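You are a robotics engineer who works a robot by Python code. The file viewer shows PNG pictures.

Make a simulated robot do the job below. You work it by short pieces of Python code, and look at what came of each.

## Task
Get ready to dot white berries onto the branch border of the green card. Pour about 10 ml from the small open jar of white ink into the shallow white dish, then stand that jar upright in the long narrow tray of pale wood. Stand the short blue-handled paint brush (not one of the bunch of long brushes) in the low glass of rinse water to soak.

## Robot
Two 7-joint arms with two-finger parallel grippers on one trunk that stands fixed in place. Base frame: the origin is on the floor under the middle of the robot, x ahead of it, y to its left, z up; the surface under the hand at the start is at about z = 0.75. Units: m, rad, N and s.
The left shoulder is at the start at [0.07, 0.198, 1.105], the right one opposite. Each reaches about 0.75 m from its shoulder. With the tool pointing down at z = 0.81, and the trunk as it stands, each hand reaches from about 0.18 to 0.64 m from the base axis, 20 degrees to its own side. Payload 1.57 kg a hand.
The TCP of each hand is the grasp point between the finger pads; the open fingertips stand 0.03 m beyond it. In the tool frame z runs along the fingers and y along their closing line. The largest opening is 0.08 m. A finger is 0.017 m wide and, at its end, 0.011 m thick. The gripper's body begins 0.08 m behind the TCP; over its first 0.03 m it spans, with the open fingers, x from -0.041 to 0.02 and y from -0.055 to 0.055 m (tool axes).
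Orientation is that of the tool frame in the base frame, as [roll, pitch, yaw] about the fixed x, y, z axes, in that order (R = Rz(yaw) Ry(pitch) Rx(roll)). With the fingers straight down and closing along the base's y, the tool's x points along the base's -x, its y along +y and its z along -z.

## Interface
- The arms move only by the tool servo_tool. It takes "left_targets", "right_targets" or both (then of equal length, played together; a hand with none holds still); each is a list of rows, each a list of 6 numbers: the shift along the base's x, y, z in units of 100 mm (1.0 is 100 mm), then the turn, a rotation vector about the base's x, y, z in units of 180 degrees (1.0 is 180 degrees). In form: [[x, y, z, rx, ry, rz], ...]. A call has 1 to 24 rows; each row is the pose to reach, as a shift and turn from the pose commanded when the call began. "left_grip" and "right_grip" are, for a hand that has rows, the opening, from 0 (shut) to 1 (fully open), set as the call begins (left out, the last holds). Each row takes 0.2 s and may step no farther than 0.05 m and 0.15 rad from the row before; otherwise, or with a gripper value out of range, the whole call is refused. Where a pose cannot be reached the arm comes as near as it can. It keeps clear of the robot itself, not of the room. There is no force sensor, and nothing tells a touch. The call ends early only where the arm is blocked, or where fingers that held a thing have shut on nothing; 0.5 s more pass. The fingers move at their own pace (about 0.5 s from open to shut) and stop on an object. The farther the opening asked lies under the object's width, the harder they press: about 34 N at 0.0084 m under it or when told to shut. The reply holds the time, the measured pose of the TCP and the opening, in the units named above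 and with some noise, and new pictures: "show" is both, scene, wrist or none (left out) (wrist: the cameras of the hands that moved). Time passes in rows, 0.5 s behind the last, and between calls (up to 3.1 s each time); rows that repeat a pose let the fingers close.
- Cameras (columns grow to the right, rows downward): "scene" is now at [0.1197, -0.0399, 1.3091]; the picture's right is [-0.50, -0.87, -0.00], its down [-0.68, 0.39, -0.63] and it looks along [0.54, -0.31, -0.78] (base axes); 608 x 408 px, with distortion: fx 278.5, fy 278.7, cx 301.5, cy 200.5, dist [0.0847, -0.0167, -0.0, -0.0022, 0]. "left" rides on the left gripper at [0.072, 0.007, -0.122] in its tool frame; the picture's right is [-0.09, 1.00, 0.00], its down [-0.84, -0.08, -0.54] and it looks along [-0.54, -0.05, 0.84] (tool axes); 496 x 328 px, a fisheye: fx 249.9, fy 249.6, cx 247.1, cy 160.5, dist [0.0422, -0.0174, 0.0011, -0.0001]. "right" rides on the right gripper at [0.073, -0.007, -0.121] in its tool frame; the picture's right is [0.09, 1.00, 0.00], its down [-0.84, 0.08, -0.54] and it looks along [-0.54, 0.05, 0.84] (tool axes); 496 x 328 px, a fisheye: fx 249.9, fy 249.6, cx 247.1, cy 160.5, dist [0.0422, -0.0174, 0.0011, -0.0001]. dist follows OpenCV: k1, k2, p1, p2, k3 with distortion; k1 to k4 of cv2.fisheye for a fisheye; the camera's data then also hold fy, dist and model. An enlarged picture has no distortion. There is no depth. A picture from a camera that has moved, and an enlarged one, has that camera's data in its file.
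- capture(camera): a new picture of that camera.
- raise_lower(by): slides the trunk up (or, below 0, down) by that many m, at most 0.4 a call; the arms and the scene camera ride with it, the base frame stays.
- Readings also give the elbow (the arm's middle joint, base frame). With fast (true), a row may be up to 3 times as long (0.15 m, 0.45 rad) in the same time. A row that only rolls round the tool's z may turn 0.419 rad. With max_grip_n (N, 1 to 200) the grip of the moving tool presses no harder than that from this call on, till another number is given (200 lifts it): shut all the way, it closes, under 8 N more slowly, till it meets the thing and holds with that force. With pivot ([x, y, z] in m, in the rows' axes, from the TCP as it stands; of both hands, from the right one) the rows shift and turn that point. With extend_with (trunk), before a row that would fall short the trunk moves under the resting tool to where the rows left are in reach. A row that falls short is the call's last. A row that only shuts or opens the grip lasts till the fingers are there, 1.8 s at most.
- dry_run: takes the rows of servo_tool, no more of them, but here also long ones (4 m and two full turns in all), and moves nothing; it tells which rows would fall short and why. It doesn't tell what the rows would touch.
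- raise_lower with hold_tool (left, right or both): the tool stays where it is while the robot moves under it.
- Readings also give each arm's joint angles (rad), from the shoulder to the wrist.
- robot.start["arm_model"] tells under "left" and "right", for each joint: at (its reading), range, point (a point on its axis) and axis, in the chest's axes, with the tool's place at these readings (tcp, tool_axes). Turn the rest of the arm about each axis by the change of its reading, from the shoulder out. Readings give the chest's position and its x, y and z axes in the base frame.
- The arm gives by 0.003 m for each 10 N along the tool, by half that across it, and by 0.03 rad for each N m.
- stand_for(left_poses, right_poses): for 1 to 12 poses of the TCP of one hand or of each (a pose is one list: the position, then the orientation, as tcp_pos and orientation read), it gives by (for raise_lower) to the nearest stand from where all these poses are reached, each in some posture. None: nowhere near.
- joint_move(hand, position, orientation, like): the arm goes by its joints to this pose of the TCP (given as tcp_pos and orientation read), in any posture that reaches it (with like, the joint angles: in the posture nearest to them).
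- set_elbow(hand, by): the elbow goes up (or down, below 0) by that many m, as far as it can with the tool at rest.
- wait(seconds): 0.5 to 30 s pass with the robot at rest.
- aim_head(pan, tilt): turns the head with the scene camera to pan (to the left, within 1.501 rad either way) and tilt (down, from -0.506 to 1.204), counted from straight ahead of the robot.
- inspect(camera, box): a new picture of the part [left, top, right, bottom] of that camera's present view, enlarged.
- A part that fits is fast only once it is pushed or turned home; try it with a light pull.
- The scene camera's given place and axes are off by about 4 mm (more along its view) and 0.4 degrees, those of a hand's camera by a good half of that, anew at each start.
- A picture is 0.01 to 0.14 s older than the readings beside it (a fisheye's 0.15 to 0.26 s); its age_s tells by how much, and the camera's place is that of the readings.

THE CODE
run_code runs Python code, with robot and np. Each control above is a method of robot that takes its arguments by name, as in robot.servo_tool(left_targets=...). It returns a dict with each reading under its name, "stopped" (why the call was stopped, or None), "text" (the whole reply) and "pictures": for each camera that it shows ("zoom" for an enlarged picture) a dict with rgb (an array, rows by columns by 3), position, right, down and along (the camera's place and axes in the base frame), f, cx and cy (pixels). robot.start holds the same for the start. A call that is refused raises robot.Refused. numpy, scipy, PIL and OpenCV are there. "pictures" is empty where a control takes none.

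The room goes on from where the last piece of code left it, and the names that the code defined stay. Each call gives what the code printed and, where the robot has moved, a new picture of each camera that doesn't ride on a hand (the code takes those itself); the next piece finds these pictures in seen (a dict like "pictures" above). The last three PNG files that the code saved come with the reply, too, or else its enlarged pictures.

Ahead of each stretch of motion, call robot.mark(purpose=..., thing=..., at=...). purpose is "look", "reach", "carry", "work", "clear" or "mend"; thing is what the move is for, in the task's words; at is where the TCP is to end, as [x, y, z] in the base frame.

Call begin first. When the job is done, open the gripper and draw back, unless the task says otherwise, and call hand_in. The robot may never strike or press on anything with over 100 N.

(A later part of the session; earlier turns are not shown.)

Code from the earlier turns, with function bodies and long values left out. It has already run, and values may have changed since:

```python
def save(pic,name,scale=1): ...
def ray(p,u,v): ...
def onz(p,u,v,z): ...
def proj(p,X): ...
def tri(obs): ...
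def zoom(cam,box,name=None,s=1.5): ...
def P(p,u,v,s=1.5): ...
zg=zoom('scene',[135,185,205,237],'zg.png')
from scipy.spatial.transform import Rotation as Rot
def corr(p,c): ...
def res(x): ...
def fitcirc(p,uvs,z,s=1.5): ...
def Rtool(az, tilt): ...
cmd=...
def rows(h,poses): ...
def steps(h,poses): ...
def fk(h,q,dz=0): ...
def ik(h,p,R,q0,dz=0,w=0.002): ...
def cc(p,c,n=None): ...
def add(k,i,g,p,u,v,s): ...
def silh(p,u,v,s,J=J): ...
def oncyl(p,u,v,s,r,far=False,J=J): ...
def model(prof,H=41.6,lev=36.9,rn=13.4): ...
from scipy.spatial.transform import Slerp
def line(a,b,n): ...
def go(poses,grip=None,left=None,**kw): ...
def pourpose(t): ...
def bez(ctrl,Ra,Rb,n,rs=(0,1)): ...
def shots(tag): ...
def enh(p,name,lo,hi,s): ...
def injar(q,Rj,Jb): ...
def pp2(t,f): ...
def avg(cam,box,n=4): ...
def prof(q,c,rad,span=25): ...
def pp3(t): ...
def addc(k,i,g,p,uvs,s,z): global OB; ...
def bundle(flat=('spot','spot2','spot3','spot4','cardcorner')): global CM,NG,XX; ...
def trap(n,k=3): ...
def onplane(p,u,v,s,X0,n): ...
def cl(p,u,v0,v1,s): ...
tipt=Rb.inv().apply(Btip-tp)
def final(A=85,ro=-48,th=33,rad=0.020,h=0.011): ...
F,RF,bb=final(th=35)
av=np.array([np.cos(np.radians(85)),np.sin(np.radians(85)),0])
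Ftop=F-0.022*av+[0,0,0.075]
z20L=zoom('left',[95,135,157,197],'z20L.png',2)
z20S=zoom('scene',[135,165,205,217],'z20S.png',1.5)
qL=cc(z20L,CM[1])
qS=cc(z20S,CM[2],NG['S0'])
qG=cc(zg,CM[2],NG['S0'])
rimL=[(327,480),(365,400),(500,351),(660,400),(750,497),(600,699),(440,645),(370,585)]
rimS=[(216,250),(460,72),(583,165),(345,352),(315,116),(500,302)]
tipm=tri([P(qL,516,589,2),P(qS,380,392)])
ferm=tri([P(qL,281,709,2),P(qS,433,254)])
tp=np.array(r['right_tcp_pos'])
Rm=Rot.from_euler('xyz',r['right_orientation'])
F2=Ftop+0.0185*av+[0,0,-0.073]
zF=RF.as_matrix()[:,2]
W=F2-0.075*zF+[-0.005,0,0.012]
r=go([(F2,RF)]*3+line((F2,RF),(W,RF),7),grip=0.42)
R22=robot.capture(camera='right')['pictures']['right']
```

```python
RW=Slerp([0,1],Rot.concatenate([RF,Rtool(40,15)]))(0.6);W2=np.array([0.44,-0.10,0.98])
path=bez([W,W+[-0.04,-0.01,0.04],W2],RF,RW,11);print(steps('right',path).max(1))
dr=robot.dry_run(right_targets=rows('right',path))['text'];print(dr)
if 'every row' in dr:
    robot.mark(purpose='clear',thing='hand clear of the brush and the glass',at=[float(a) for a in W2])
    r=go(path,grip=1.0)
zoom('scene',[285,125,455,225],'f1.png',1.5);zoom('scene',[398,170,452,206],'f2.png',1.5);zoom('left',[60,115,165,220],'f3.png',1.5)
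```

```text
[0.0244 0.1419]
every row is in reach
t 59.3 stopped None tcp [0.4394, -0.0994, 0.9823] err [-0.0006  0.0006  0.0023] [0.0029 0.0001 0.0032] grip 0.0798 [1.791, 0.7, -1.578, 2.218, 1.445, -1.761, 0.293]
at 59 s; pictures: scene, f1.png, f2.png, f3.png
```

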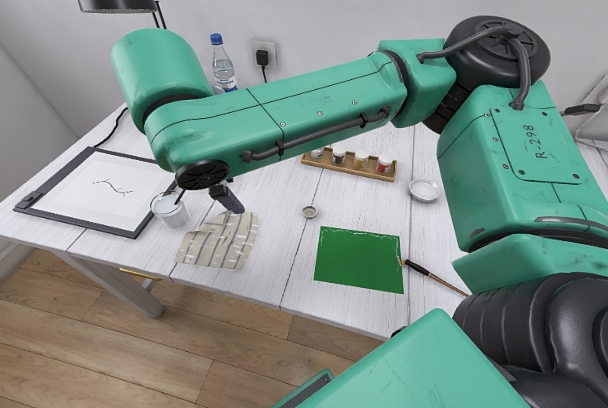

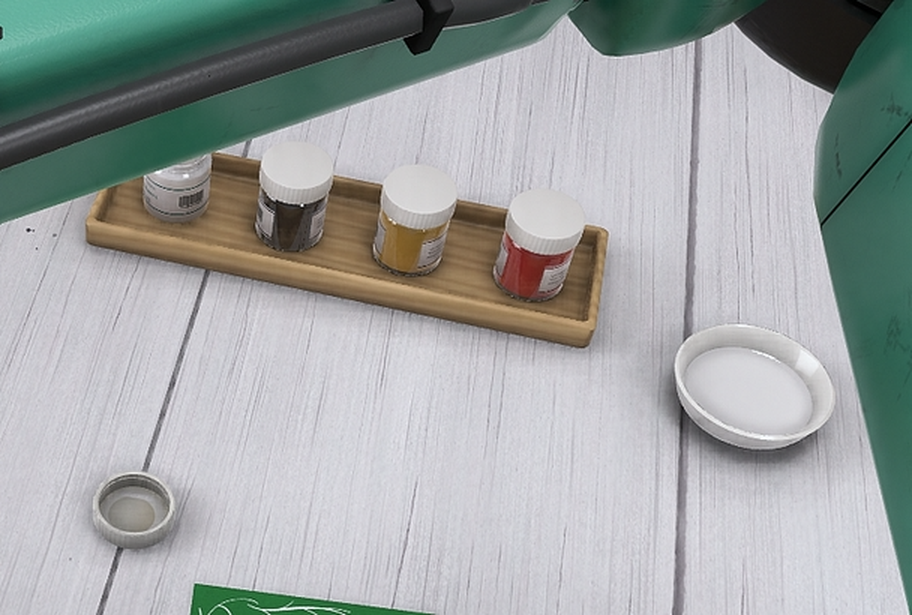

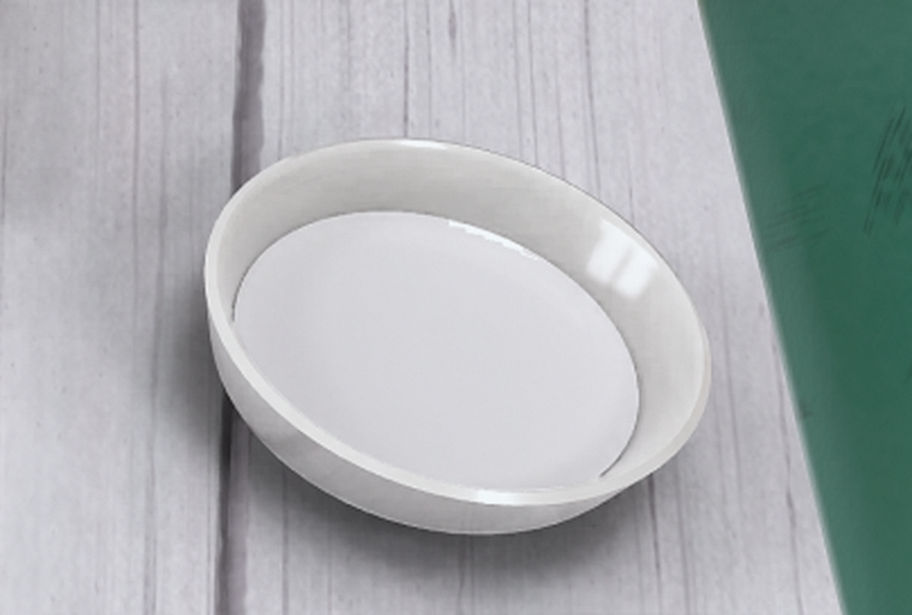

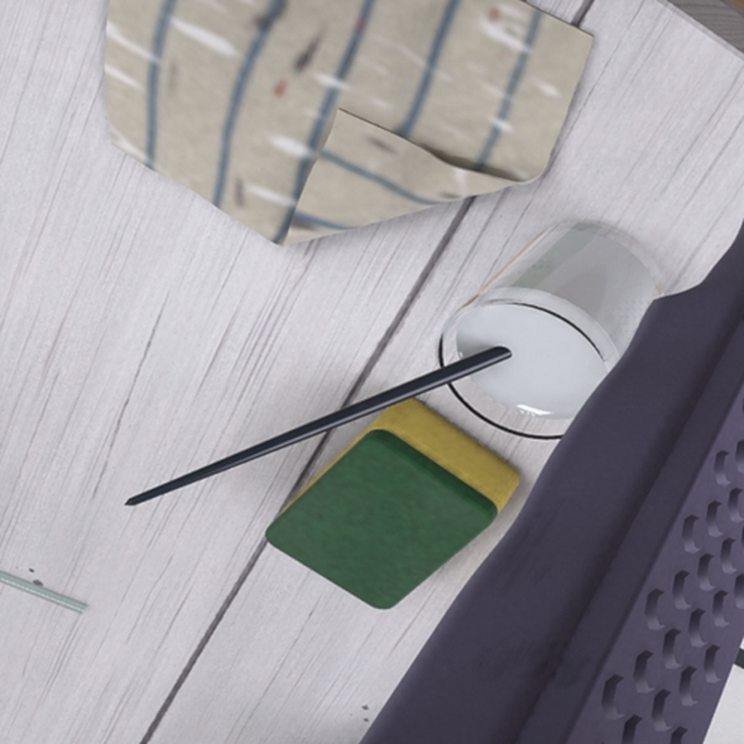

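Request:
hand_in()

```text
Handed in.
```

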